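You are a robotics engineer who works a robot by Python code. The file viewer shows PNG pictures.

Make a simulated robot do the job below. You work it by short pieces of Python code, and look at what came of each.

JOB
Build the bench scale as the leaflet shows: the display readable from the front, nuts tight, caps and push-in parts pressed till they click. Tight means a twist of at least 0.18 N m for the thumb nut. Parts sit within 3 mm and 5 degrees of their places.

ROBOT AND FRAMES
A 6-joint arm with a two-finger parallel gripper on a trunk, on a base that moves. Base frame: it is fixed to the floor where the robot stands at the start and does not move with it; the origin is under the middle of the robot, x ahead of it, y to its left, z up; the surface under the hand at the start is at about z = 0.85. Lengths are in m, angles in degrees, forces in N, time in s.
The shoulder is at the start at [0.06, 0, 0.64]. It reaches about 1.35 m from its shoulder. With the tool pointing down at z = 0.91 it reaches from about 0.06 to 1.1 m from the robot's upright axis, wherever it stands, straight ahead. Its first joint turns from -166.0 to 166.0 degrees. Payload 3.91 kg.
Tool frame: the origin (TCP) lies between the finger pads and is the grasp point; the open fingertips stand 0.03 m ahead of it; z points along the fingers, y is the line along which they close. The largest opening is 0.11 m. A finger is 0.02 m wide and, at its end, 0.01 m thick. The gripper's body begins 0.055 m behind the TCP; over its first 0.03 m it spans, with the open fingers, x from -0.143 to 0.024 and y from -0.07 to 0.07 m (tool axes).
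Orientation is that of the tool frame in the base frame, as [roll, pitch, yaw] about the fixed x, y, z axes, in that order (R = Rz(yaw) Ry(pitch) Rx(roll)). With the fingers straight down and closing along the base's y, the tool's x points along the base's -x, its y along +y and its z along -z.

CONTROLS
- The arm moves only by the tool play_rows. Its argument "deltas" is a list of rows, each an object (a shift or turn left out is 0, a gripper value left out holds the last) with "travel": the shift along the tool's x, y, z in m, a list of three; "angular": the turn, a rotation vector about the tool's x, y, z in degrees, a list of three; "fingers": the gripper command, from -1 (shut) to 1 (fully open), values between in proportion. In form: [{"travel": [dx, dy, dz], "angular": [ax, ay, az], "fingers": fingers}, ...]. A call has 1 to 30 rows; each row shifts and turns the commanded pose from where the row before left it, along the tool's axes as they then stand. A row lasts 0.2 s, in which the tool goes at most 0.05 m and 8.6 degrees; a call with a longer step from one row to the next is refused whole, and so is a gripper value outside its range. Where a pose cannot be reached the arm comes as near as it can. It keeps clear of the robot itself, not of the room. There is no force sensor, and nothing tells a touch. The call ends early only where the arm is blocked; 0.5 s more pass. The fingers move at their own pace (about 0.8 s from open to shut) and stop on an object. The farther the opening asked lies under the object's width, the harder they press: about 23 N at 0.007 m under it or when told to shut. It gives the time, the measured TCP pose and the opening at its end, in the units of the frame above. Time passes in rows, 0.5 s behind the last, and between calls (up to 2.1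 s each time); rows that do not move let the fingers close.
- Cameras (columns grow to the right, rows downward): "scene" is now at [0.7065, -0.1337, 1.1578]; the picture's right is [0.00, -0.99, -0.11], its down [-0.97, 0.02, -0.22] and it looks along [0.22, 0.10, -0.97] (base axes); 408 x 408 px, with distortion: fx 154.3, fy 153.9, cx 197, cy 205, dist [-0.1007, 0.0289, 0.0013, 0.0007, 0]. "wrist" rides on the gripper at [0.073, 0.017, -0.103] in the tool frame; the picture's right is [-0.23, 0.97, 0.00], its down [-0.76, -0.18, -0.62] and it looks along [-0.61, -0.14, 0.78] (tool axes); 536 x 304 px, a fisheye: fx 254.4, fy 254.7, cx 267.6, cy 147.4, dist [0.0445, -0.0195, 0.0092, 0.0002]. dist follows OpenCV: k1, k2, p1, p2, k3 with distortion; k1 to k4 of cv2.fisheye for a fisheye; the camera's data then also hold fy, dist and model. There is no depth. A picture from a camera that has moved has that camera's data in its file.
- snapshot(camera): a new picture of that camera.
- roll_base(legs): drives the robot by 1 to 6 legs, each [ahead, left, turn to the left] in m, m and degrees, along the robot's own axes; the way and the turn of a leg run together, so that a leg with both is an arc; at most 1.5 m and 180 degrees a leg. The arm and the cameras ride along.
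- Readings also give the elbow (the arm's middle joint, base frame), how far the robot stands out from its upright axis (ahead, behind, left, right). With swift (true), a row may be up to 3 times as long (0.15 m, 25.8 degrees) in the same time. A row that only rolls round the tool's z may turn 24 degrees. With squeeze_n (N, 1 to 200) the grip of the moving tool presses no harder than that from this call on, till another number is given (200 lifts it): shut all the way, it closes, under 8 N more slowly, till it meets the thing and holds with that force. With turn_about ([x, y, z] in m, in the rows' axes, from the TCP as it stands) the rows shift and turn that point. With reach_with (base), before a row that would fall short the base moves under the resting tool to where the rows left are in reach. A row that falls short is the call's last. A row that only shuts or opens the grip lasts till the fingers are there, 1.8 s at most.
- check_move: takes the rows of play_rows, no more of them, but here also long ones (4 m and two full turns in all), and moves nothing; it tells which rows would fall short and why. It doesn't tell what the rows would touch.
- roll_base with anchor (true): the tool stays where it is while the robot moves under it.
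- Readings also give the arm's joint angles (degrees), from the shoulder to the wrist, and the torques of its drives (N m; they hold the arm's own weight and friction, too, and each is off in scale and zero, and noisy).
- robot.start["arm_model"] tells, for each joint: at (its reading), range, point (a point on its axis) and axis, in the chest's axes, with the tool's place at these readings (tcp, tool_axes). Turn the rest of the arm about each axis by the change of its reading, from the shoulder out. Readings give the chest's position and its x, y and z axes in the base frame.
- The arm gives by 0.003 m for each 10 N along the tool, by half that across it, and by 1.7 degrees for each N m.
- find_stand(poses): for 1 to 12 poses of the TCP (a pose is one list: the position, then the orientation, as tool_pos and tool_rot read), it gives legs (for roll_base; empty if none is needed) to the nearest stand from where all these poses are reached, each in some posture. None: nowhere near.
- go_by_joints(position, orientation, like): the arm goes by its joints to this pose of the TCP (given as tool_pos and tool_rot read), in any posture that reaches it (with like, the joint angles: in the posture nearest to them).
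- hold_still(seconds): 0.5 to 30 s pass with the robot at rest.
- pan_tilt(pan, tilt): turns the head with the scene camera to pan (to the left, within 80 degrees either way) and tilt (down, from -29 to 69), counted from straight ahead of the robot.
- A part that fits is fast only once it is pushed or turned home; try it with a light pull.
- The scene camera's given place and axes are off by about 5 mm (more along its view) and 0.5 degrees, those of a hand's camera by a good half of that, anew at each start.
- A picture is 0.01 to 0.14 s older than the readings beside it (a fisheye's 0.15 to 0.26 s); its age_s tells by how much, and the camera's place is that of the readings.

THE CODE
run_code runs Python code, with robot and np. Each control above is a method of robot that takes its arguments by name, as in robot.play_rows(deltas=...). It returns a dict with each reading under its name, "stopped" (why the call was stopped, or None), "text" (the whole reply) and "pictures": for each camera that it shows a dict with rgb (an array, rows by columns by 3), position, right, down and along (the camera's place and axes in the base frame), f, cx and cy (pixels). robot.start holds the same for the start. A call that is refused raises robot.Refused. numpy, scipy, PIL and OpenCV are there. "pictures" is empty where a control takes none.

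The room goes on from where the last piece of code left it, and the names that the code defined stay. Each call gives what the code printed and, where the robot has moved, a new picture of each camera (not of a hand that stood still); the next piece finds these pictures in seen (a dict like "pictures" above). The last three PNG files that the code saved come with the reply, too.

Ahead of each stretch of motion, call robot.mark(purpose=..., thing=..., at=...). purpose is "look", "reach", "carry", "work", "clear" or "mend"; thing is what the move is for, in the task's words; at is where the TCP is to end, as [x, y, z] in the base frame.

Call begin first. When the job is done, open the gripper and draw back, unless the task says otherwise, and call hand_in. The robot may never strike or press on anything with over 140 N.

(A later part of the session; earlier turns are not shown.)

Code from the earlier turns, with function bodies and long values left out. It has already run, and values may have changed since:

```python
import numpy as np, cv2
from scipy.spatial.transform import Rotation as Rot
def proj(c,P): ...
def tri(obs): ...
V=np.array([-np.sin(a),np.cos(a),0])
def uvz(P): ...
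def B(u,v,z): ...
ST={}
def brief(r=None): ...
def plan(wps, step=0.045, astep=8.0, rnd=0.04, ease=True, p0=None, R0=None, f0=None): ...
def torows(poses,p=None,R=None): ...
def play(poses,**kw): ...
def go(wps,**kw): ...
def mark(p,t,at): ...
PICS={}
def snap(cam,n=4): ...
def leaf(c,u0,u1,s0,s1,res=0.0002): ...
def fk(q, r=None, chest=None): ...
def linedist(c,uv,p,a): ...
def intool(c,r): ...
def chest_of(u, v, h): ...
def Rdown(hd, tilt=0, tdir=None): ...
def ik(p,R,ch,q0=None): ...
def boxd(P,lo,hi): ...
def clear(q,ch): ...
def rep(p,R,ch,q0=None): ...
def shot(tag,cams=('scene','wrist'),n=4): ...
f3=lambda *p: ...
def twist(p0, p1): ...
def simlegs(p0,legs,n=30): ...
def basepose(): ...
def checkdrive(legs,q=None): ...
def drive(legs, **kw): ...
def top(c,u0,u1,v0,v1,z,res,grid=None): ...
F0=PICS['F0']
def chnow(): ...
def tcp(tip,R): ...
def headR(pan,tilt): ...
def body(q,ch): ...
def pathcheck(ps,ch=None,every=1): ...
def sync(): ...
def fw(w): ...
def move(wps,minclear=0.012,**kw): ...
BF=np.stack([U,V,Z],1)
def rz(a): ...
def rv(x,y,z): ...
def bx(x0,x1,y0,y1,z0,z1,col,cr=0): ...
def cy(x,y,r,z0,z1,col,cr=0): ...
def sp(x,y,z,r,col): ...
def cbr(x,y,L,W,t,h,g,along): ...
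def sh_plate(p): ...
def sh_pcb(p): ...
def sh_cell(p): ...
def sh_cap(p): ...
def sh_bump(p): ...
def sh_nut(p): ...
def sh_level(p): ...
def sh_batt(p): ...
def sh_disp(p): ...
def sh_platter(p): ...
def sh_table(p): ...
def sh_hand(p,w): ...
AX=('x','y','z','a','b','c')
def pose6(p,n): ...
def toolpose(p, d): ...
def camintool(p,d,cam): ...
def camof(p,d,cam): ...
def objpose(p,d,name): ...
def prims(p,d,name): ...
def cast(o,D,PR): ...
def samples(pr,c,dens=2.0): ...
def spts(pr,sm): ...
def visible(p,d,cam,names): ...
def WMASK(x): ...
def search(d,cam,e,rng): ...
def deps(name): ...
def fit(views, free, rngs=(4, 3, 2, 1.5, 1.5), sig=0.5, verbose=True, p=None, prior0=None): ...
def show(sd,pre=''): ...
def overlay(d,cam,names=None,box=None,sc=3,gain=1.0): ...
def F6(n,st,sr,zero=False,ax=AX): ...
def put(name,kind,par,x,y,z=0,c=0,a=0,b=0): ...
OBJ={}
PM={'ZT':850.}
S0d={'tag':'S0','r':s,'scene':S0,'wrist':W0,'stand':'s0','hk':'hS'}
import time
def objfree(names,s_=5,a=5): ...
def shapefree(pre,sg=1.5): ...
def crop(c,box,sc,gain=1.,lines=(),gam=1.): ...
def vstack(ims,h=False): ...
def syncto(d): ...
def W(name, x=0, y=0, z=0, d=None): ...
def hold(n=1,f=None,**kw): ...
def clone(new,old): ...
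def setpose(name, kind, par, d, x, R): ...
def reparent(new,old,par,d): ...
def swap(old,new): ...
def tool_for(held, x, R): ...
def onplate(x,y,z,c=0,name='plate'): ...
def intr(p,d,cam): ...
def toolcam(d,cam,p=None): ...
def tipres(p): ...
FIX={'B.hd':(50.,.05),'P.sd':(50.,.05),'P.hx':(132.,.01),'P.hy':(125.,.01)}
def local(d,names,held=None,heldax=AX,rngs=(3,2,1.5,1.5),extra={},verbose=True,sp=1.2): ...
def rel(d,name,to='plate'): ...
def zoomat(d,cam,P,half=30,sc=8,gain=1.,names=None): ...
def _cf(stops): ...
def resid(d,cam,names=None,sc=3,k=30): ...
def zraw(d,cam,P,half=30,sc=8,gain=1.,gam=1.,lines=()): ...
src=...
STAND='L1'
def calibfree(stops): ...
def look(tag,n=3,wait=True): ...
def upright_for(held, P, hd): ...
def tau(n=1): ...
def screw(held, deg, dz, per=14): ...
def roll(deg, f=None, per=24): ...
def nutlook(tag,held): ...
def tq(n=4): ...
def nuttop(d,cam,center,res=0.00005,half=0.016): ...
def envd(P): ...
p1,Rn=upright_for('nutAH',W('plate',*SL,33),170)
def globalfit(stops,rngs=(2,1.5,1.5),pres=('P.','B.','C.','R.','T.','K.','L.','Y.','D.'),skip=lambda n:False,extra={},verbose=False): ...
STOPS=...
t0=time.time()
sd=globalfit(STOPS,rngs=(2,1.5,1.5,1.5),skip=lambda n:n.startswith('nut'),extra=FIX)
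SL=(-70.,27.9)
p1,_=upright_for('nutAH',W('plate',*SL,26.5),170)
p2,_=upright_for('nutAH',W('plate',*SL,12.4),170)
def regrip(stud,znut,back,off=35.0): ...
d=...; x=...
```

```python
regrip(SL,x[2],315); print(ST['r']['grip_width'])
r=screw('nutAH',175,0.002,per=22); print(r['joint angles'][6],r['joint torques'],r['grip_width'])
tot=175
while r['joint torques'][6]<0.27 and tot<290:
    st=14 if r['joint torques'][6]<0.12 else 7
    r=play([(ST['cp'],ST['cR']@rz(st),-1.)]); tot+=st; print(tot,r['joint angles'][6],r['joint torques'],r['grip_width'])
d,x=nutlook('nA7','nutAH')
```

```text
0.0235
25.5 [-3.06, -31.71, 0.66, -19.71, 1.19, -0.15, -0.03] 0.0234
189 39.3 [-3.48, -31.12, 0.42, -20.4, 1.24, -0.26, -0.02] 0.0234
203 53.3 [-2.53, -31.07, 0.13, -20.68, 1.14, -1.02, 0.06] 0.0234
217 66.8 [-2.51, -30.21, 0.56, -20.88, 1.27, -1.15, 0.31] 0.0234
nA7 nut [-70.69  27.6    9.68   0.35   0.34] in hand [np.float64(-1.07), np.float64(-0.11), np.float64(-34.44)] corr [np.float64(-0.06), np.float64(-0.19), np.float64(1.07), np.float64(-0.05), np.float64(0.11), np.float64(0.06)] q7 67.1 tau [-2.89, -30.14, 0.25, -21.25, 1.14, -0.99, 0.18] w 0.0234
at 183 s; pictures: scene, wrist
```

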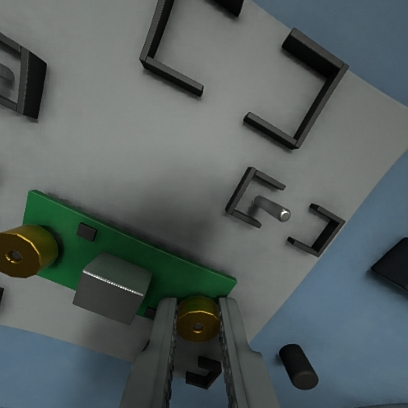

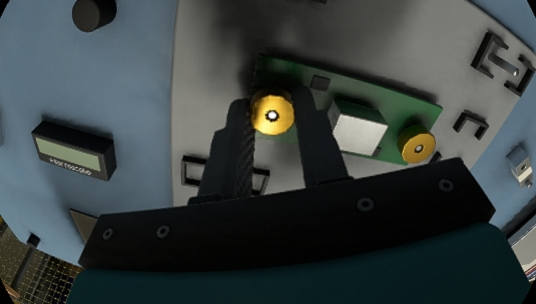

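```python
r=play([(ST['cp'],ST['cR']@rz(7),-1.)]); print(r['joint angles'][6],r['joint torques'],r['grip_width'])
d,x=nutlook('nA8','nutAH')
ch=chnow()
print('from here:')
bc=PM['batt.c']; print('batt',PM['batt.x'],PM['batt.y'],bc,'cellC',PM['cellC.x'],PM['cellC.y'],PM['cellC.c'])
for tl in(20,30,40):
    R=Rdown(bc-90,tl); print('batt lengthwise',tl,rep(tcp(W('batt',0,0,8),R),R,ch))
for tl in(0,15,25):
    R=Rdown(PM['cellC.c'],tl); print('cellC',tl,rep(tcp(W('cellC',0,0,10),R),R,ch))
R=Rdown(0); print('capB',rep(tcp(W('capB',0,0,3),R),R,ch))
for nm,(x_,y_,z_) in dict(cellFR=(90,-47,10),cellBR=(90,103,10),bumpFR=(112,-47,25),bumpBR=(112,103,25),level=(80,-100,8),disp=(-30,-100,8)).items(): print(nm,rep(tcp(W('plate',x_,y_,z_),R),Rdown(4),ch))
```

```text
73.9 [-1.59, -30.72, 0.33, -20.07, 0.97, -0.53, 0.35] 0.0235
nA8 nut [-70.58  27.7    9.63  -0.09  -0.19] in hand [np.float64(-0.81), np.float64(0.1), np.float64(-34.41)] corr [np.float64(-0.22), np.float64(-0.15), np.float64(0.99), np.float64(0.02), np.float64(0.04), np.float64(0.09)] q7 74.3 tau [-1.35, -30.74, 0.5, -19.8, 0.61, -1.2, 0.32] w 0.0235
from here:
batt 1150.1514456178104 576.6734184516254 121.35891854666363 cellC 1070.61671697662 458.9472266671478 -21.04419372714626
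batt lengthwise 20 leaf 191 elbow table -34 upper wall 114 head q2 44 q3 45 q6 -22
batt lengthwise 30 leaf 175 elbow table -4 upper wall 124 head q2 39 q3 56 q6 -26
batt lengthwise 40 leaf 167 elbow table 15 upper wall 135 grip q2 35 q3 64 q6 -33
cellC 0 leaf 150 elbow table -17 upper wall 219 grip q2 41 q3 49 q6 27
cellC 15 leaf 159 elbow table 23 upper wall 204 grip q2 34 q3 62 q6 30
cellC 25 leaf 170 elbow table 45 upper wall 195 grip q2 30 q3 69 q6 35
capB leaf 61 wrist table 11 upper wall 348 upper q2 36 q3 58 q6 -2
cellFR leaf 118 wrist table 61 head wall 303 grip q2 25 q3 74 q6 -2
cellBR leaf 196 elbow table 61 head wall 153 grip q2 26 q3 73 q6 7
bumpFR leaf 117 grip table 59 upper wall 301 grip q2 27 q3 69 q6 -2
bumpBR leaf 193 elbow table 57 upper wall 151 grip q2 28 q3 68 q6 7
level leaf 65 wrist table 59 head wall 348 upper q2 24 q3 75 q6 -6
disp leaf 57 wrist table 59 head wall 348 upper q2 13 q3 91 q6 -7
at 184 s; pictures: scene, wrist
```

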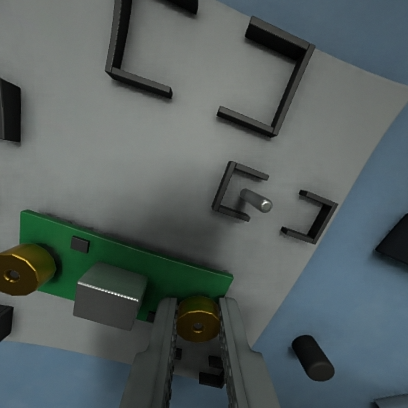

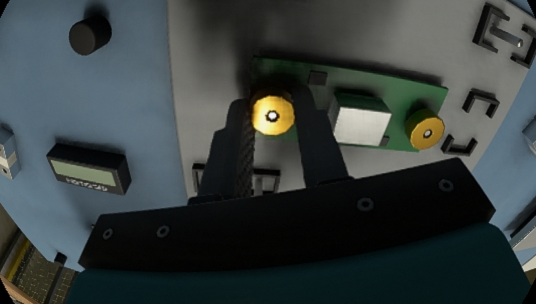

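```python
put('nutAP','nut','plate',-70.,28.,9.65); swap('nutAH','nutAP')
FS=(1.5,-0.35,120.); LS=(0.035,0.36,0.)
def hdof(R): return np.degrees(np.arctan2(*(-uvz(R[:,0]))[[1,0]]))
def travel(to,q7,tilt=0,f=None,r_=0.6,az=5,z=1.19,lift=0.07,FSs=None):
    global STAND
    bp=basepose(); a_=np.radians(bp[2]+az); pt=B(bp[0]+r_*np.cos(a_),bp[1]+r_*np.sin(a_),z); hd1=bp[2]+az-q7
    q7now=ST['r']['joint angles'][6]; Rt=Rdown(hd1,tilt); p0=ST['cp'].copy(); wps=[(p0+[0,0,lift],)]
    if abs(q7-q7now)>120: wps.append(((p0+[0,0,lift]+pt)/2,Rdown(hd1+(q7-q7now)/2,tilt/2)))
    ps=plan(wps+[(pt,Rt,f)],rnd=0.06,astep=14); best,e=pathcheck(ps); assert e<0.002 and min(v[0] for v in best.values())>0.015
    qt,_=ik(pt,Rt,chnow(),[-az,0,0,80,0,98,q7])
    way=[bp,(0.0,0.0,10),(0.33,-0.39,62),FSs or FS] if to=='F' else [bp,(0.33,-0.39,62),(0.0,0.0,10),LS]
    legs=[twist(a,b) for a,b in zip(way[:-1],way[1:])]; print(np.round(legs,2).tolist()); checkdrive(legs,qt)
    play(ps,swift=True); r=drive(legs); print('base',basepose(),r['stopped'],r['text'].splitlines()[-1]); sync(); STAND='F1'
    return r
mark('clear','thumb nut',ST['cp']+[0,0,0.06]); hold(1,fw(0.04))
mark('reach','battery',tcp(W('batt',0,0,8),Rdown(121)))
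r=travel('F',-3,f=fw(0.05)); brief()
Rb=Rdown(PM['batt.c']); tg=tcp(W('batt',0,0,50),Rb)
r=move([(tg+[0,0,0.06]-0.03*V,Rb),(tg,Rb)])
d=look('b0'); local(d,['batt','level','plate','cellC'],extra=objfree(['batt'],2,2),sp=2)
P=uvz(W('batt',0,0,10))
vstack([zoomat(d,'scene',P,45,8,1.2),zoomat(d,'wrist',P,45,8,1.3)],True).save('ov.png')
```

```text
rows 9 ikerr 0.0000 {'leaf': (122, 'head'), 'table': (89, 'head'), 'wall': (209, 'wcam')} q5 76.0 102.0 q6 -3.0 74.0
[[-0.07, -0.35, 9.8], [0.04, -0.53, 52.0], [0.02, -1.22, 58.0]]
end [  1.5001  -0.35   120.    ] base-table 0.021 base-wall 0.116 min v -0.52 {'leaf': (np.float64(0.093), 'head'), 'table': (np.float64(0.211), 'upper'), 'wall': (np.float64(0.274), 'grip')}
[[0.63, 0.41], [0.62, 0.36], [0.6, 0.31], [0.59, 0.26], [0.58, 0.2], [0.57, 0.15], [0.57, 0.16], [0.57, 0.16], [0.57, 0.16], [0.57, 0.16], [0.56, 0.16], [0.68, 0.1], [0.8, 0.08], [0.92, 0.07], [1.04, 0.09], [1.16, 0.14]]
base [  1.4925  -0.383  117.9   ] None cut short: leg 3
t 197.9 stopped None uvz [1.1731 0.1209 1.1897] rot [179.9, -0.1, -80.7] w 0.0495
  q [-5.3, -3.5, 0.0, 81.2, 0.2, 102.3, -2.6] tau [0.61, -20.08, 0.43, -20.16, 0.21, 0.11, -0.04] err mm [0. 0. 0.] deg [0. 0. 0.]
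rows 13 ikerr 0.0000 {'leaf': (118, 'grip'), 'table': (55, 'upper'), 'wall': (68, 'head')} q5 92.0 101.0 q6 -12.0 -4.0
t 201.8 stopped None uvz [1.1478 0.5767 0.9285] rot [180.0, -0.2, -85.1] w 0.0495
  q [8.5, 39.3, 0.0, 48.1, 0.1, 92.5, -12.0] tau [0.36, -60.03, 0.42, -21.21, 0.11, 0.14, 0.02] err mm [-2.1  1.1 -1.1] deg [-0.2  -0.02 -0.16]
b0 s batt n82 0.13 | b0 s level n45 0.40 | b0 s cellC n119 0.26 | b0 w batt n127 0.22 | b0 w level n79 0.42 | b0 w plate n202 0.12 | b0 w cellC n29 0.27
b0#.x 0.01±0.13, b0#.y 0.30±0.11, b0#.z 1.13±0.05, b0#.a 0.12±0.05, b0#.b -0.06±0.04, b0#.c 0.08±0.02, batt.x 1151.42±0.11, batt.y 577.46±0.09, batt.c 121.35±0.20
at 202 s; pictures: scene, wrist, ov.png
```

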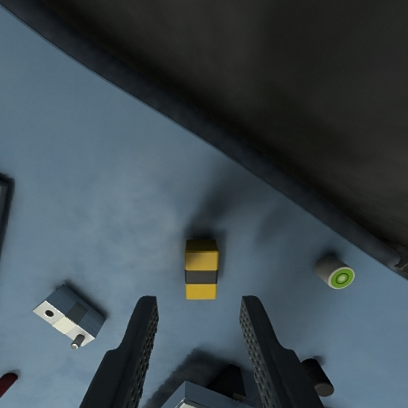

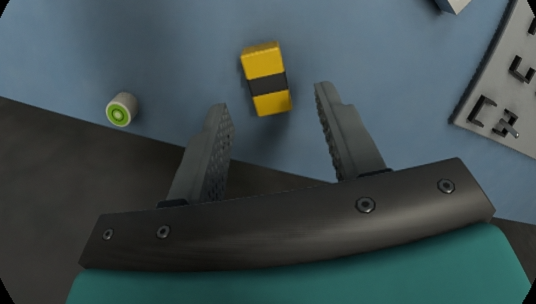

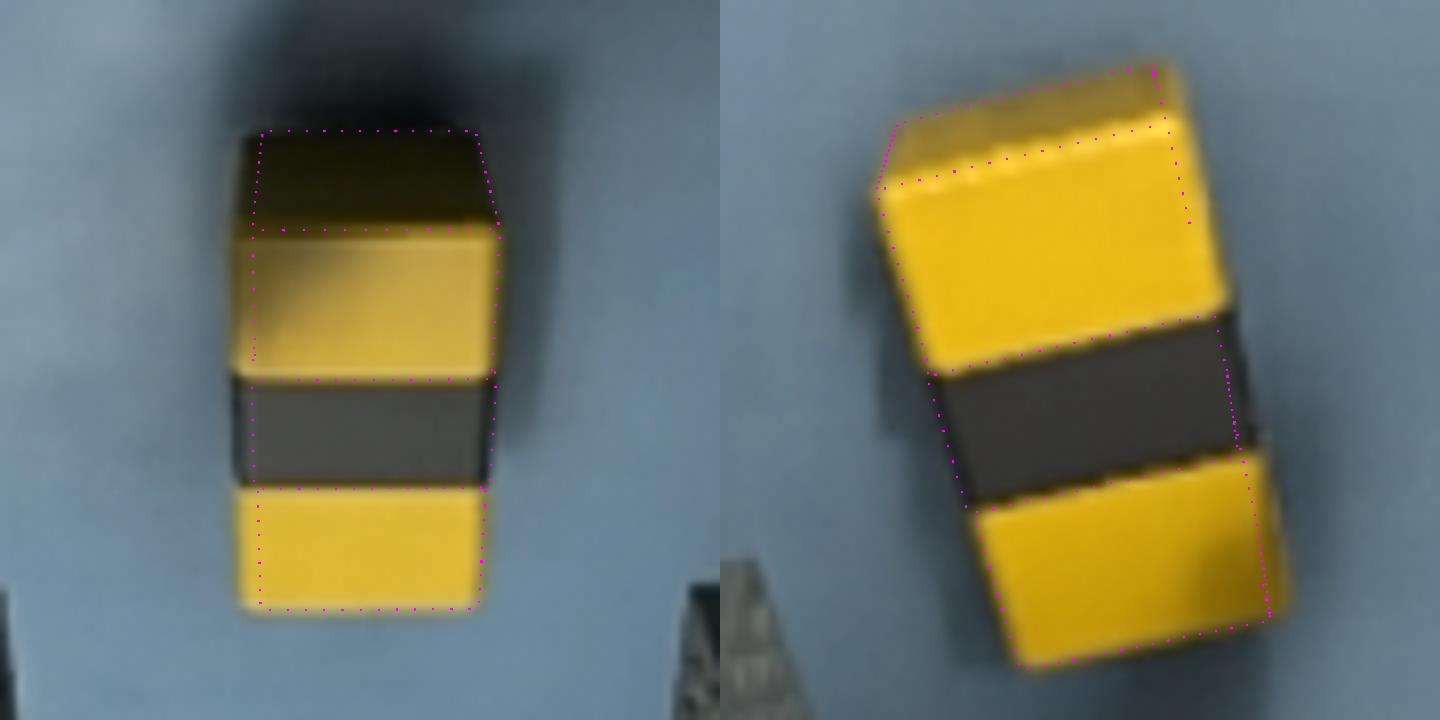

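```python
PM.update({'Y.W':12.9,'Y.L':23.8}); PM['batt.x']-=1; PM['batt.y']-=.6
ex=objfree(['batt'],2,2); ex.update(shapefree('Y.',.7))
local(d,['batt','plate','cellC'],extra=ex,sp=2)
def pick(name,tipz,hd,tilt,d,wopen,new,dx=0,step=0.02):
    # grip with the fingertips tipz mm above the part's foot
    syncto(d); R=Rdown(hd,tilt); hv=BF@np.array([np.cos(np.radians(hd)),np.sin(np.radians(hd)),0]); g=tcp(W(name,0,0,tipz)+hv*dx/1000,R)
    move([(g+[0,0,0.018],R,fw(wopen)),(g,R,fw(wopen))],step=step,rnd=0.01); r=hold(1,-1)
    x,Q=objpose(PM,d,name); o=BF.T@g; M=BF.T@R@np.diag([-1.,1,-1]); t=M.T@(x-o); t[1]=0
    fake={'tag':'_','stand':'_','r':{'tool_pos':g,'tool_rot':Rot.from_matrix(R).as_euler('xyz',degrees=True)}}
    setpose(new,OBJ[name][0],'tool',fake,o+M@t,Q); swap(name,new); print('gripped',r['grip_width'],[round(float(PM[new+'.'+a]),1) for a in AX]); return g,R
g,R=pick('batt',8.5,PM['batt.c'],0,d,0.042,'battH')
BT=(89.9,27.85)
p1,R1=tool_for('battH',*onplate(*BT,16,90)); mark('carry','battery',p1-[0,0,0.016])
r=move([(g+[0,0,0.06],),(p1+[0,0,0.035],R1),(p1,R1)],rnd=0.03)
d=look('b1'); local(d,['plate','pcbP'],'battH',sp=2); print(rel(d,'battH'))
P=uvz(W('plate',*BT,15))
vstack([zoomat(d,'scene',P,70,6,1.2),zoomat(d,'wrist',P,70,6,1.3)],True).save('ov.png')
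```

```text
b0 s batt n96 0.18 | b0 s cellC n119 0.25 | b0 w batt n194 0.20 | b0 w plate n201 0.12 | b0 w cellC n29 0.20
b0#.x -0.20±0.19, b0#.y 0.58±0.28, b0#.z 0.97±0.23, b0#.a 0.03±0.09, b0#.b -0.07±0.06, b0#.c 0.13±0.06, batt.x 1150.42±0.16, batt.y 577.11±0.23, batt.c 121.29±0.16, Y.L 23.38±0.09, Y.W 12.52±0.05, Y.H 19.30±0.25, Y.b 6.60±0.06, Y.e 0.46±0.08
rows 4 ikerr 0.0000 {'leaf': (208, 'elbow'), 'table': (50, 'head'), 'wall': (68, 'head')} q5 87.0 91.0 q6 -12.0 -12.0
t 203.6 stopped None uvz [1.1505 0.575  0.8872] rot [179.8, 0.1, -85.1] w 0.0422
  q [8.6, 38.3, 0.0, 54.2, 0.2, 87.0, -12.2] tau [0.44, -59.82, 0.48, -21.22, 0.0, -0.03, 0.04] err mm [-0.8 -2.  -0.9] deg [ 0.08  0.21 -0.09]
gripped 0.025 [0.0, -0.0, -38.5, -0.0, 0.0, 0.0]
rows 9 ikerr 0.0000 {'leaf': (45, 'fore'), 'table': (57, 'upper'), 'wall': (68, 'head')} q5 89.0 94.0 q6 -12.0 30.0
t 206.9 stopped None uvz [0.9378 0.4495 0.9127] rot [179.9, 0.1, -112.1] w 0.025
  q [-6.2, 36.2, 0.0, 55.1, 0.0, 88.2, 29.8] tau [1.41, -58.05, 0.34, -21.83, -0.06, 0.11, 0.01] err mm [-3.5 -4.  -1.3] deg [0.13 0.05 0.15]
b1 s plate n538 0.18 | b1 s pcbP n80 0.63 | b1 s battH n68 0.16 | b1 w plate n179 0.31 | b1 w pcbP n177 0.27 | b1 w battH n141 0.20
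b1#.x 0.85±0.04, b1#.y -1.19±0.03, b1#.z -0.60±0.05, b1#.a 0.04±0.02, b1#.b -0.07±0.02, b1#.c 0.08±0.02, battH.x 0.96±0.06, battH.y 0.07±0.10, battH.z -37.70±0.05, battH.a -0.17±0.27, battH.b 0.11±0.22, battH.c -0.16±0.23
[90.54 25.45 16.95  0.03 -0.15 90.08]
at 207 s; pictures: scene, wrist, ov.png
```

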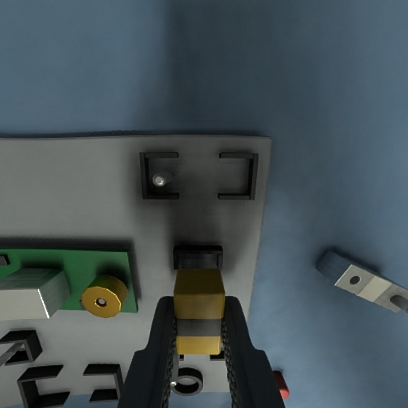

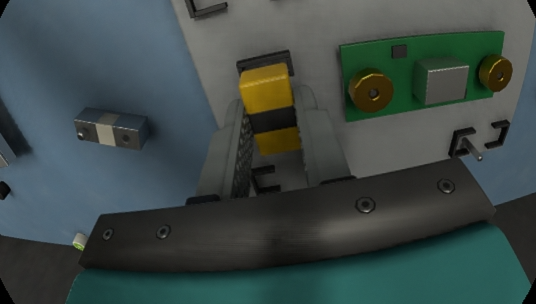

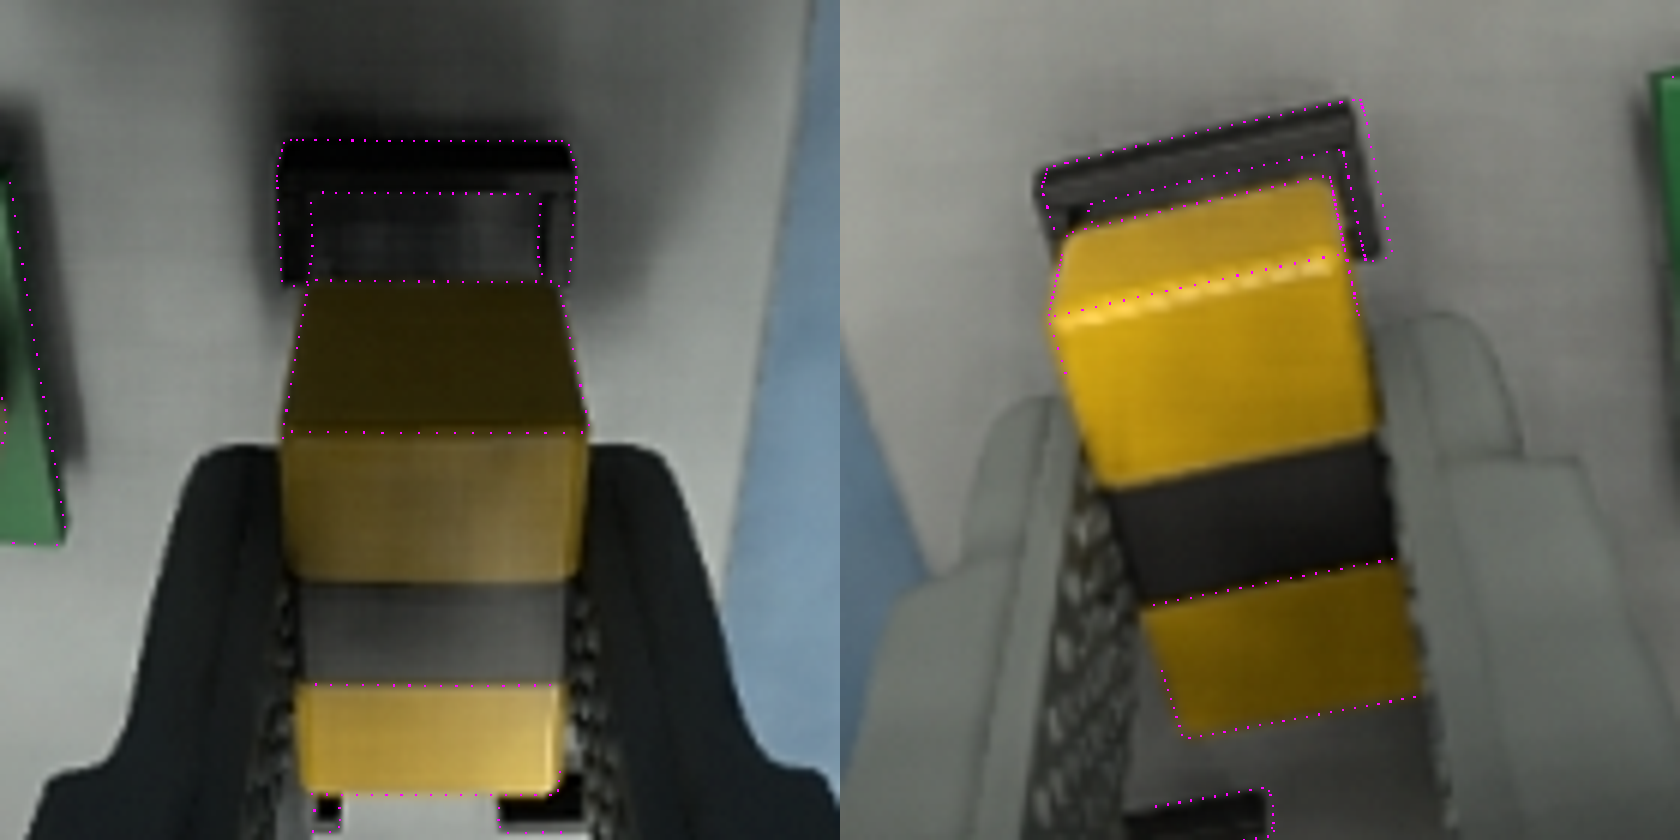

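```python
print(ST['r']['tool_pos'],ST['r']['chest position'])
d=look('b2'); print(ST['r']['tool_pos'],ST['r']['chest position']); local(d,['plate','pcbP'],'battH',sp=2); print(rel(d,'battH'))
```

```text
[1.0425, -0.0106, 0.9147] [1.1665, -0.9424, 0.6385]
[1.0426, -0.0106, 0.9147] [1.1665, -0.9424, 0.6385]
b2 s plate n535 0.29 | b2 s pcbP n74 0.67 | b2 s battH n70 0.16 | b2 w plate n241 0.32 | b2 w pcbP n171 0.27 | b2 w battH n141 0.19
b2#.x 0.74±0.04, b2#.y -1.00±0.04, b2#.z -0.50±0.05, b2#.a 0.03±0.02, b2#.b -0.06±0.02, b2#.c -0.02±0.02, battH.x 0.97±0.06, battH.y 0.05±0.10, battH.z -37.69±0.05, battH.a -0.21±0.27, battH.b 0.09±0.22, battH.c -0.11±0.23
[90.54 25.69 17.07  0.04 -0.17 90.02]
at 208 s; pictures: scene, wrist
```

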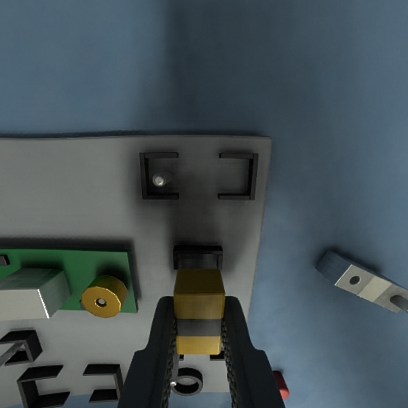

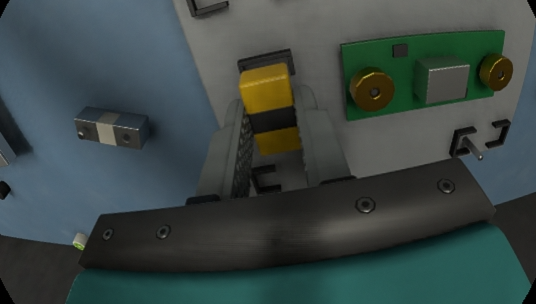

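```python
local(d,['plate','pcbP'],'battH',sp=2,extra=F6('pcbP',1,1)); print(rel(d,'battH'))
local(d,['plate'],'battH',sp=2); print(rel(d,'battH'))
vstack([resid(d,'scene',k=25,sc=2),resid(d,'wrist',k=25,sc=2)],True).save('r1.png')
```

```text
b2 s plate n534 0.20 | b2 s pcbP n67 0.27 | b2 s battH n71 0.15 | b2 w plate n236 0.48 | b2 w pcbP n167 0.15 | b2 w battH n141 0.18
b2#.x 0.78±0.04, b2#.y -1.18±0.04, b2#.z -0.51±0.06, b2#.a 0.09±0.02, b2#.b -0.06±0.02, b2#.c 0.04±0.02, battH.x 0.98±0.06, battH.y 0.05±0.10, battH.z -37.69±0.05, battH.a -0.22±0.27, battH.b 0.07±0.22, battH.c -0.11±0.23, pcbP.x -19.90±0.09, pcbP.y 27.64±0.06, pcbP.z 5.76±0.07, pcbP.a 0.49±0.11, pcbP.b -0.06±0.09, pcbP.c 0.08±0.10
[90.57 25.54 17.06  0.11 -0.18 90.09]
b2 s plate n534 0.20 | b2 s battH n71 0.15 | b2 w plate n236 0.48 | b2 w battH n141 0.18
b2#.x 0.78±0.04, b2#.y -1.18±0.04, b2#.z -0.51±0.06, b2#.a 0.09±0.02, b2#.b -0.06±0.02, b2#.c 0.04±0.02, battH.x 0.98±0.06, battH.y 0.05±0.10, battH.z -37.69±0.05, battH.a -0.22±0.27, battH.b 0.06±0.22, battH.c -0.10±0.23
[90.57 25.54 17.06  0.12 -0.19 90.09]
at 208 s; pictures: r1.png
```

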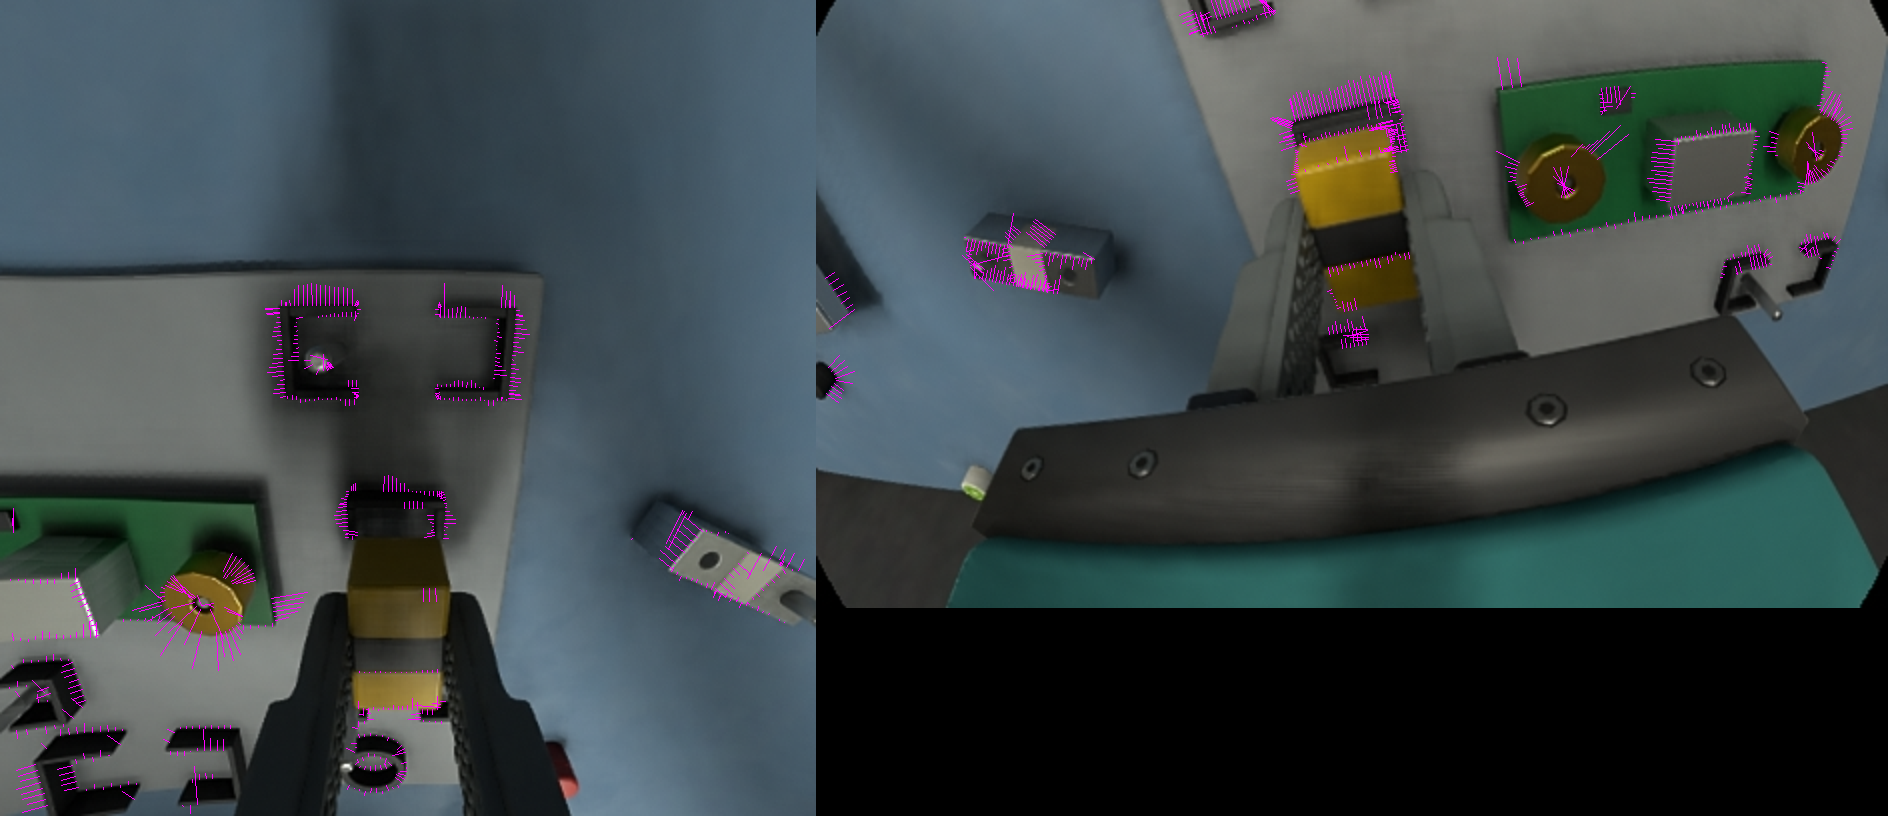

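```python
local(d,['plate','pcbP'],'battH',sp=2,verbose=False); syncto(d)
p1,R1=tool_for('battH',*onplate(*BT,9,90)); p2,_=tool_for('battH',*onplate(*BT,-0.8,90))
r=move([(p1,R1),(p2,R1)],step=0.005,rnd=0.001)
def meas(tag,held,names=('plate','pcbP'),ax=AX,verbose=False):
    d=look(tag); local(d,[n for n in names],held,ax,sp=2,verbose=verbose); x=rel(d,held)
    tp=BF@toolpose(PM,d)[0]
    print(tag,'on plate',x,'in hand',[round(float(PM[held+'.'+a]),2) for a in ax],'true-cmd',(uvz(tp-ST['cp'])*1000).round(1),'tau',d['r']['joint torques'],'w',d['r']['grip_width']); return d,x
d,x=meas('b3','battH')
```

```text
rows 5 ikerr 0.0000 {'leaf': (43, 'fore'), 'table': (58, 'head'), 'wall': (180, 'head')} q5 87.0 88.0 q6 30.0 30.0
t 209.2 stopped None uvz [0.9383 0.454  0.9006] rot [179.8, 0.1, -112.1] w 0.025
  q [-6.1, 36.5, 0.0, 56.1, 0.1, 87.0, 29.6] tau [1.46, -49.82, 0.61, -16.38, -0.26, -0.32, -0.04] err mm [-0.9  0.9  4.3] deg [ 0.03 -0.04  0.05]
b3 on plate [89.77 27.45  3.29  0.29 -0.31 90.18] in hand [1.06, -0.06, -37.65, -0.45, -0.2, 0.01] true-cmd [-0.3 -0.5  4.1] tau [1.79, -49.19, 0.68, -16.58, -0.28, -0.32, 0.04] w 0.025
at 210 s; pictures: scene, wrist
```

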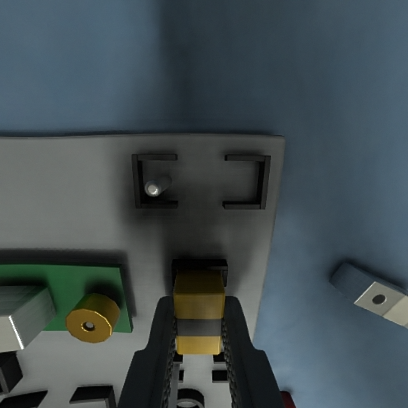

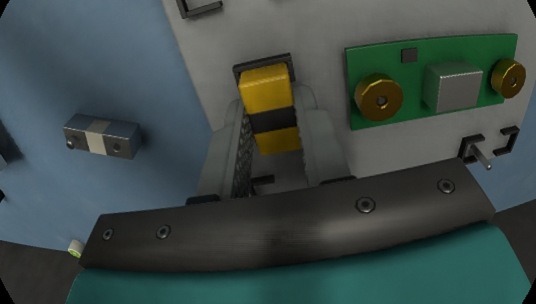

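```python
mark('work','battery',ST['cp']-[0,0,0.004])
r=play(plan([(ST['cp']-[0,0,0.004],)],step=0.002,ease=False))
d,x=meas('b4','battH')
```

```text
b4 on plate [89.61 27.33 -0.26  0.19  0.   89.96] in hand [1.03, -0.01, -37.68, -0.11, -0.2, -0.18] true-cmd [-0.4 -0.6  4.5] tau [3.39, -48.95, 0.66, -17.26, -0.61, -1.19, -0.04] w 0.025
at 211 s; pictures: scene, wrist
```

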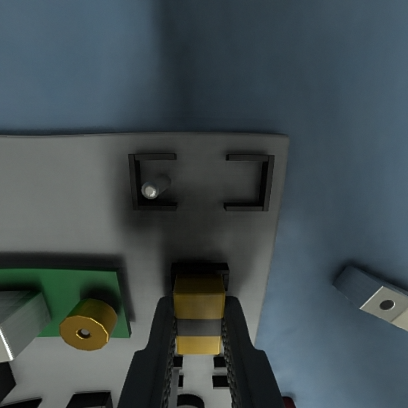

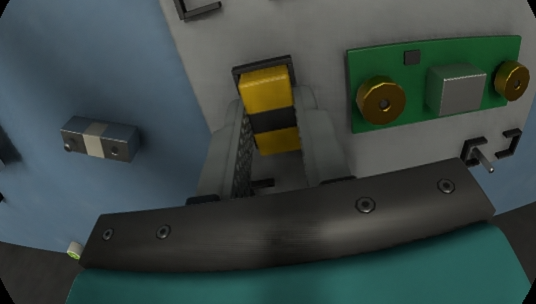

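```python
r=play(plan([(ST['cp']+[0,0,0.0062],)],step=0.0035,ease=False))
d,x=meas('b5','battH')
ch=chnow()
for nm,P_,hd in(('pickC',W('cellC',0,0,10),PM['cellC.c']+180),('pickD',W('cellD',0,0,10),PM['cellD.c']),('pickD2',W('cellD',0,0,10),PM['cellD.c']+180),('FR',W('plate',90,-47,10),184),('BR',W('plate',90,103,10),184),('FR0',W('plate',90,-47,10),4),('BR0',W('plate',90,103,10),4)):
    for tl in(0,8,15): R=Rdown(hd,tl); print(nm,round(hd),tl,rep(tcp(P_,R),R,ch))
```

```text
b5 on plate [89.65 27.33 -0.18  0.07 -0.07 89.98] in hand [1.03, -0.05, -37.68, -0.09, -0.17, -0.16] true-cmd [-0.4 -0.5 -1.6] tau [1.86, -60.88, 0.53, -23.15, -0.37, -0.7, 0.04] w 0.025
pickC 159 0 leaf 131 fore table 51 head wall 219 grip q2 29 q3 69 q6 -42
pickC 159 8 leaf 148 fore table 62 head wall 224 grip q2 26 q3 73 q6 -45
pickC 159 15 leaf 164 fore table 70 head wall 228 grip q2 24 q3 77 q6 -48
pickD 96 0 leaf 194 grip table 51 head wall 491 head q2 -6 q3 116 q6 15
pickD 96 8 leaf 196 grip table 62 head wall 504 head q2 -9 q3 119 q6 17
pickD 96 15 leaf 197 grip table 70 head wall 515 head q2 -12 q3 122 q6 20
pickD2 276 0 leaf 194 grip table 51 head wall 509 wcam q2 -6 q3 116 q6 -164
pickD2 276 8 leaf 194 grip table 62 head wall 490 wcam q2 -3 q3 113 q6 -165
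pickD2 276 15 leaf 194 grip table 70 head wall 475 wcam q2 -1 q3 111 q6 -166
FR 184 0 leaf 17 fore table 61 head wall 303 grip q2 29 q3 68 q6 -57
FR 184 8 leaf 38 fore table 72 head wall 301 grip q2 27 q3 71 q6 -60
FR 184 15 leaf 57 fore table 80 head wall 300 grip q2 25 q3 74 q6 -64
BR 184 0 leaf 68 elbow table 23 upper wall 153 grip q2 47 q3 37 q6 -62
BR 184 8 leaf 89 elbow table 38 upper wall 151 grip q2 44 q3 42 q6 -63
BR 184 15 leaf 107 fore table 50 upper wall 150 grip q2 42 q3 46 q6 -66
FR0 4 0 leaf 17 fore table 61 head wall 303 grip q2 29 q3 68 q6 122
FR0 4 8 leaf -3 fore table 72 head wall 303 grip q2 31 q3 65 q6 124
FR0 4 15 leaf -21 fore table 80 head wall 304 grip q2 32 q3 63 q6 125
BR0 4 0 leaf 68 elbow table 23 upper wall 153 grip q2 47 q3 37 q6 117
BR0 4 8 leaf 49 elbow table 2 upper wall 154 grip q2 50 q3 30 q6 118
BR0 4 15 leaf 39 elbow table -21 upper wall 155 grip q2 54 q3 24 q6 117
at 212 s; pictures: scene, wrist
```

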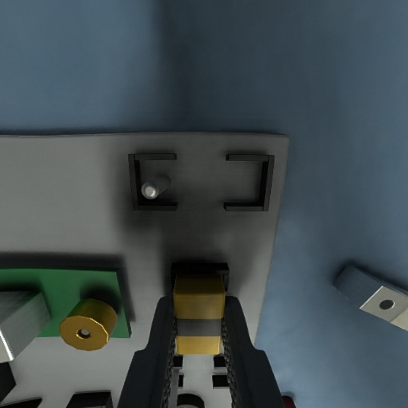

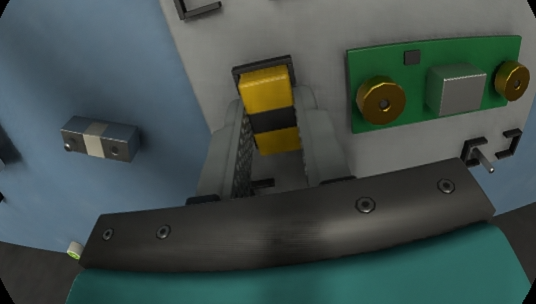

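```python
put('battP','batt','plate',89.8,27.6,0,c=90); swap('battH','battP')
mark('clear','battery',ST['cp']+[0,0,0.05]); hold(1,fw(0.04))
Rc=Rdown(PM['cellC.c']+180,12); tg=tcp(W('cellC',0,0,50),Rc); mark('reach','load cell',tcp(W('cellC',0,0,9.5),Rc))
r=move([(ST['cp']+[0,0,0.055],),(tg,Rc,fw(0.042))],rnd=0.03,astep=12,swift=True)
d=look('c0'); ex=objfree(['cellC'],2,2); ex.update(shapefree('C.',.5))
local(d,['cellC','plate','capB','battP'],extra=ex,sp=2)
P=uvz(W('cellC',0,0,15))
vstack([zoomat(d,'scene',P,50,8,1.2),zoomat(d,'wrist',P,50,8,1.3)],True).save('ov.png')
```

```text
rows 8 ikerr 0.0000 {'leaf': (46, 'fore'), 'table': (85, 'head'), 'wall': (180, 'head')} q5 74.0 91.0 q6 -46.0 30.0
t 215.8 stopped None uvz [1.0751 0.4587 0.9293] rot [179.7, 12.1, -47.4] w 0.042
  q [3.5, 25.3, 0.0, 71.8, 8.9, 74.2, -46.4] tau [-0.28, -48.44, 0.66, -21.45, 0.37, -0.2, 0.04] err mm [-0.3  2.4  0.3] deg [-0.13  0.28  0.01]
c0 s cellC n161 0.17 | c0 s plate n432 0.10 | c0 s capB n31 0.22 | c0 s battP n168 0.43 | c0 w cellC n251 0.20 | c0 w plate n275 0.14 | c0 w capB n45 0.36
c0#.x -0.48±0.07, c0#.y 1.22±0.10, c0#.z -0.59±0.13, c0#.a 0.28±0.03, c0#.b -0.03±0.05, c0#.c -0.09±0.02, cellC.x 1070.66±0.08, cellC.y 458.73±0.08, cellC.c -21.00±0.13, C.L 29.86±0.10, C.W 9.77±0.05, C.H 19.56±0.17, C.b 7.73±0.08, C.e 0.24±0.07, C.ho 17.86±0.29, C.hr 3.66±0.22, C.po 21.85±0.43, C.pr 2.68±0.16, C.ph 9.62±0.46
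at 216 s; pictures: scene, wrist, ov.png
```

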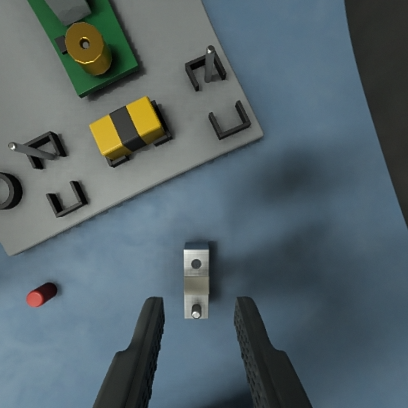

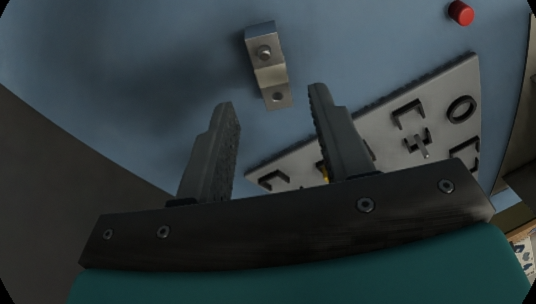

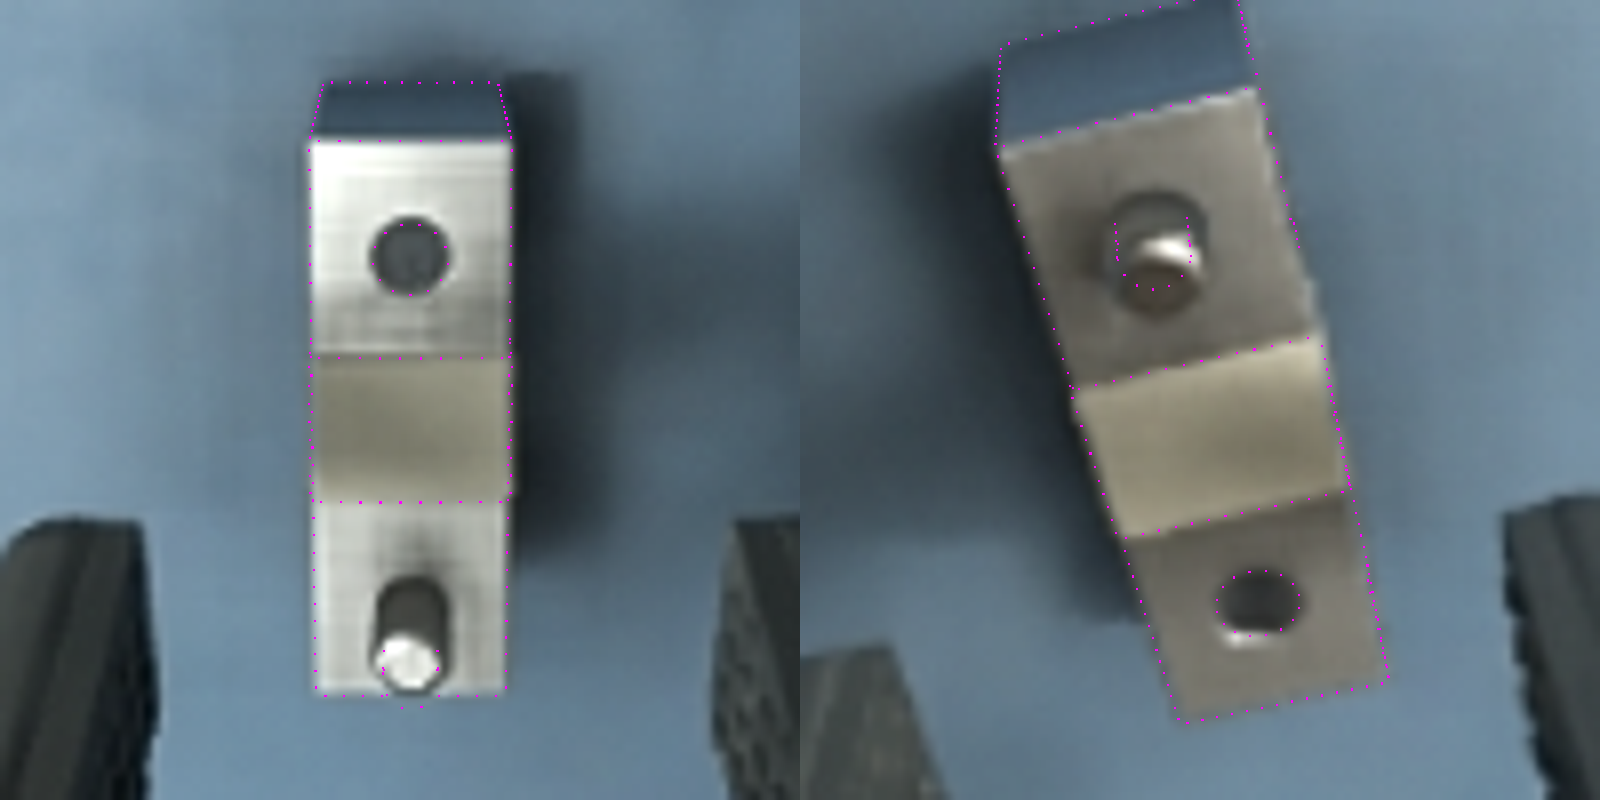

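```python
def zpt(d,cam,P,half,sc,px):
    q=proj(camof(PM,d,cam),P); return (np.array(px)+.5)/sc-.5+[int(q[0])-half,int(q[1])-half]
Q,e=tri([(camof(PM,d,'scene'),zpt(d,'scene',P,50,8,(411,662))),(camof(PM,d,'wrist'),zpt(d,'wrist',P,50,8,(358,286)))]); o,R_=objpose(PM,d,'cellC'); print('pin top',R_.T@(Q-o)*1000,e)
pin=R_.T@(Q-o)*1000
src=src.replace("cy(p['C.po'],0,p['C.pr'],H,H+p['C.ph']-p['C.pr'],'metal'),sp(p['C.po'],0,H+p['C.ph']-p['C.pr'],p['C.pr'],'metal')]","cy(p['C.po'],0,p['C.pr'],H,H+p['C.ph']-.8,'occ'),cy(p['C.po'],0,p['C.pr']-.8,H,H+p['C.ph'],'occ')]")
exec(src); open('vis.py','w').write(src)
PM.update({'C.po':float(pin[0]),'C.ph':float(pin[2]-PM['C.H']),'C.pr':3.5,'C.hr':3.9})
g,R=pick('cellC',9.5,PM['cellC.c']+180,12,d,0.036,'cellCH',dx=1)
BR=(89.85,102.75); FR=(89.85,-47.0); BL=(-89.85,102.75); FL=(-89.85,-47.0)
p1,R1=tool_for('cellCH',*onplate(*BR,31,0)); mark('carry','load cell',p1-[0,0,0.031])
r=move([(g+[0,0,0.06],),(p1+[0,0,0.02],R1),(p1,R1)],rnd=0.03)
d,x=meas('c1','cellCH',('plate','pcbP','battP'),verbose=True)
P=uvz(W('plate',BR[0],BR[1],35))
vstack([zoomat(d,'scene',P,70,6,1.2),zoomat(d,'wrist',P,70,6,1.3)],True).save('ov.png')
```

```text
pin top [19.5105  0.1689 27.3089] [0.1, 0.1]
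rows 3 ikerr 0.0000 {'leaf': (157, 'fore'), 'table': (66, 'head'), 'wall': (225, 'grip')} q5 70.0 73.0 q6 -47.0 -47.0
t 217.5 stopped None uvz [1.0753 0.4559 0.8888] rot [179.7, 12.0, -47.3] w 0.0358
  q [3.4, 25.3, 0.0, 75.9, 9.1, 70.2, -46.9] tau [1.02, -49.36, 0.24, -21.34, 0.38, -0.22, -0.02] err mm [-0.6 -0.7  0.3] deg [-0.2   0.22  0.06]
gripped 0.0193 [-3.0, -0.0, -39.1, -0.0, 12.0, -180.0]
rows 7 ikerr 0.0000 {'leaf': (98, 'fore'), 'table': (36, 'upper'), 'wall': (151, 'grip')} q5 72.0 92.0 q6 -64.0 -47.0
t 220.1 stopped None uvz [0.9378 0.5284 0.9283] rot [179.7, 12.0, -22.2] w 0.0192
  q [-1.6, 43.7, 0.0, 40.7, 11.0, 90.3, -64.3] tau [0.22, -63.52, 0.5, -21.05, 0.38, -0.07, 0.05] err mm [-1.7 -0.6 -1. ] deg [-0.27  0.11  0.12]
c1 s plate n496 0.18 | c1 s pcbP n179 0.36 | c1 s battP n116 0.36 | c1 s cellCH n110 0.22 | c1 w plate n575 0.16 | c1 w pcbP n36 0.49 | c1 w battP n166 0.39 | c1 w cellCH n133 0.29
c1#.x 0.38±0.04, c1#.y -0.36±0.04, c1#.z 0.94±0.06, c1#.a 0.14±0.02, c1#.b 0.07±0.02, c1#.c 0.08±0.01, cellCH.x -2.48±0.08, cellCH.y -0.14±0.10, cellCH.z -39.54±0.07, cellCH.a -0.52±0.40, cellCH.b 11.86±0.20, cellCH.c -180.06±0.14
c1 on plate [ 88.05 101.4   30.51   0.46   0.2    0.05] in hand [-2.48, -0.14, -39.54, -0.52, 11.86, -180.06] true-cmd [-1.1 -1.5 -0.2] tau [0.47, -63.52, 0.58, -21.34, 0.44, 0.0, 0.06] w 0.0192
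at 221 s; pictures: scene, wrist, ov.png
```

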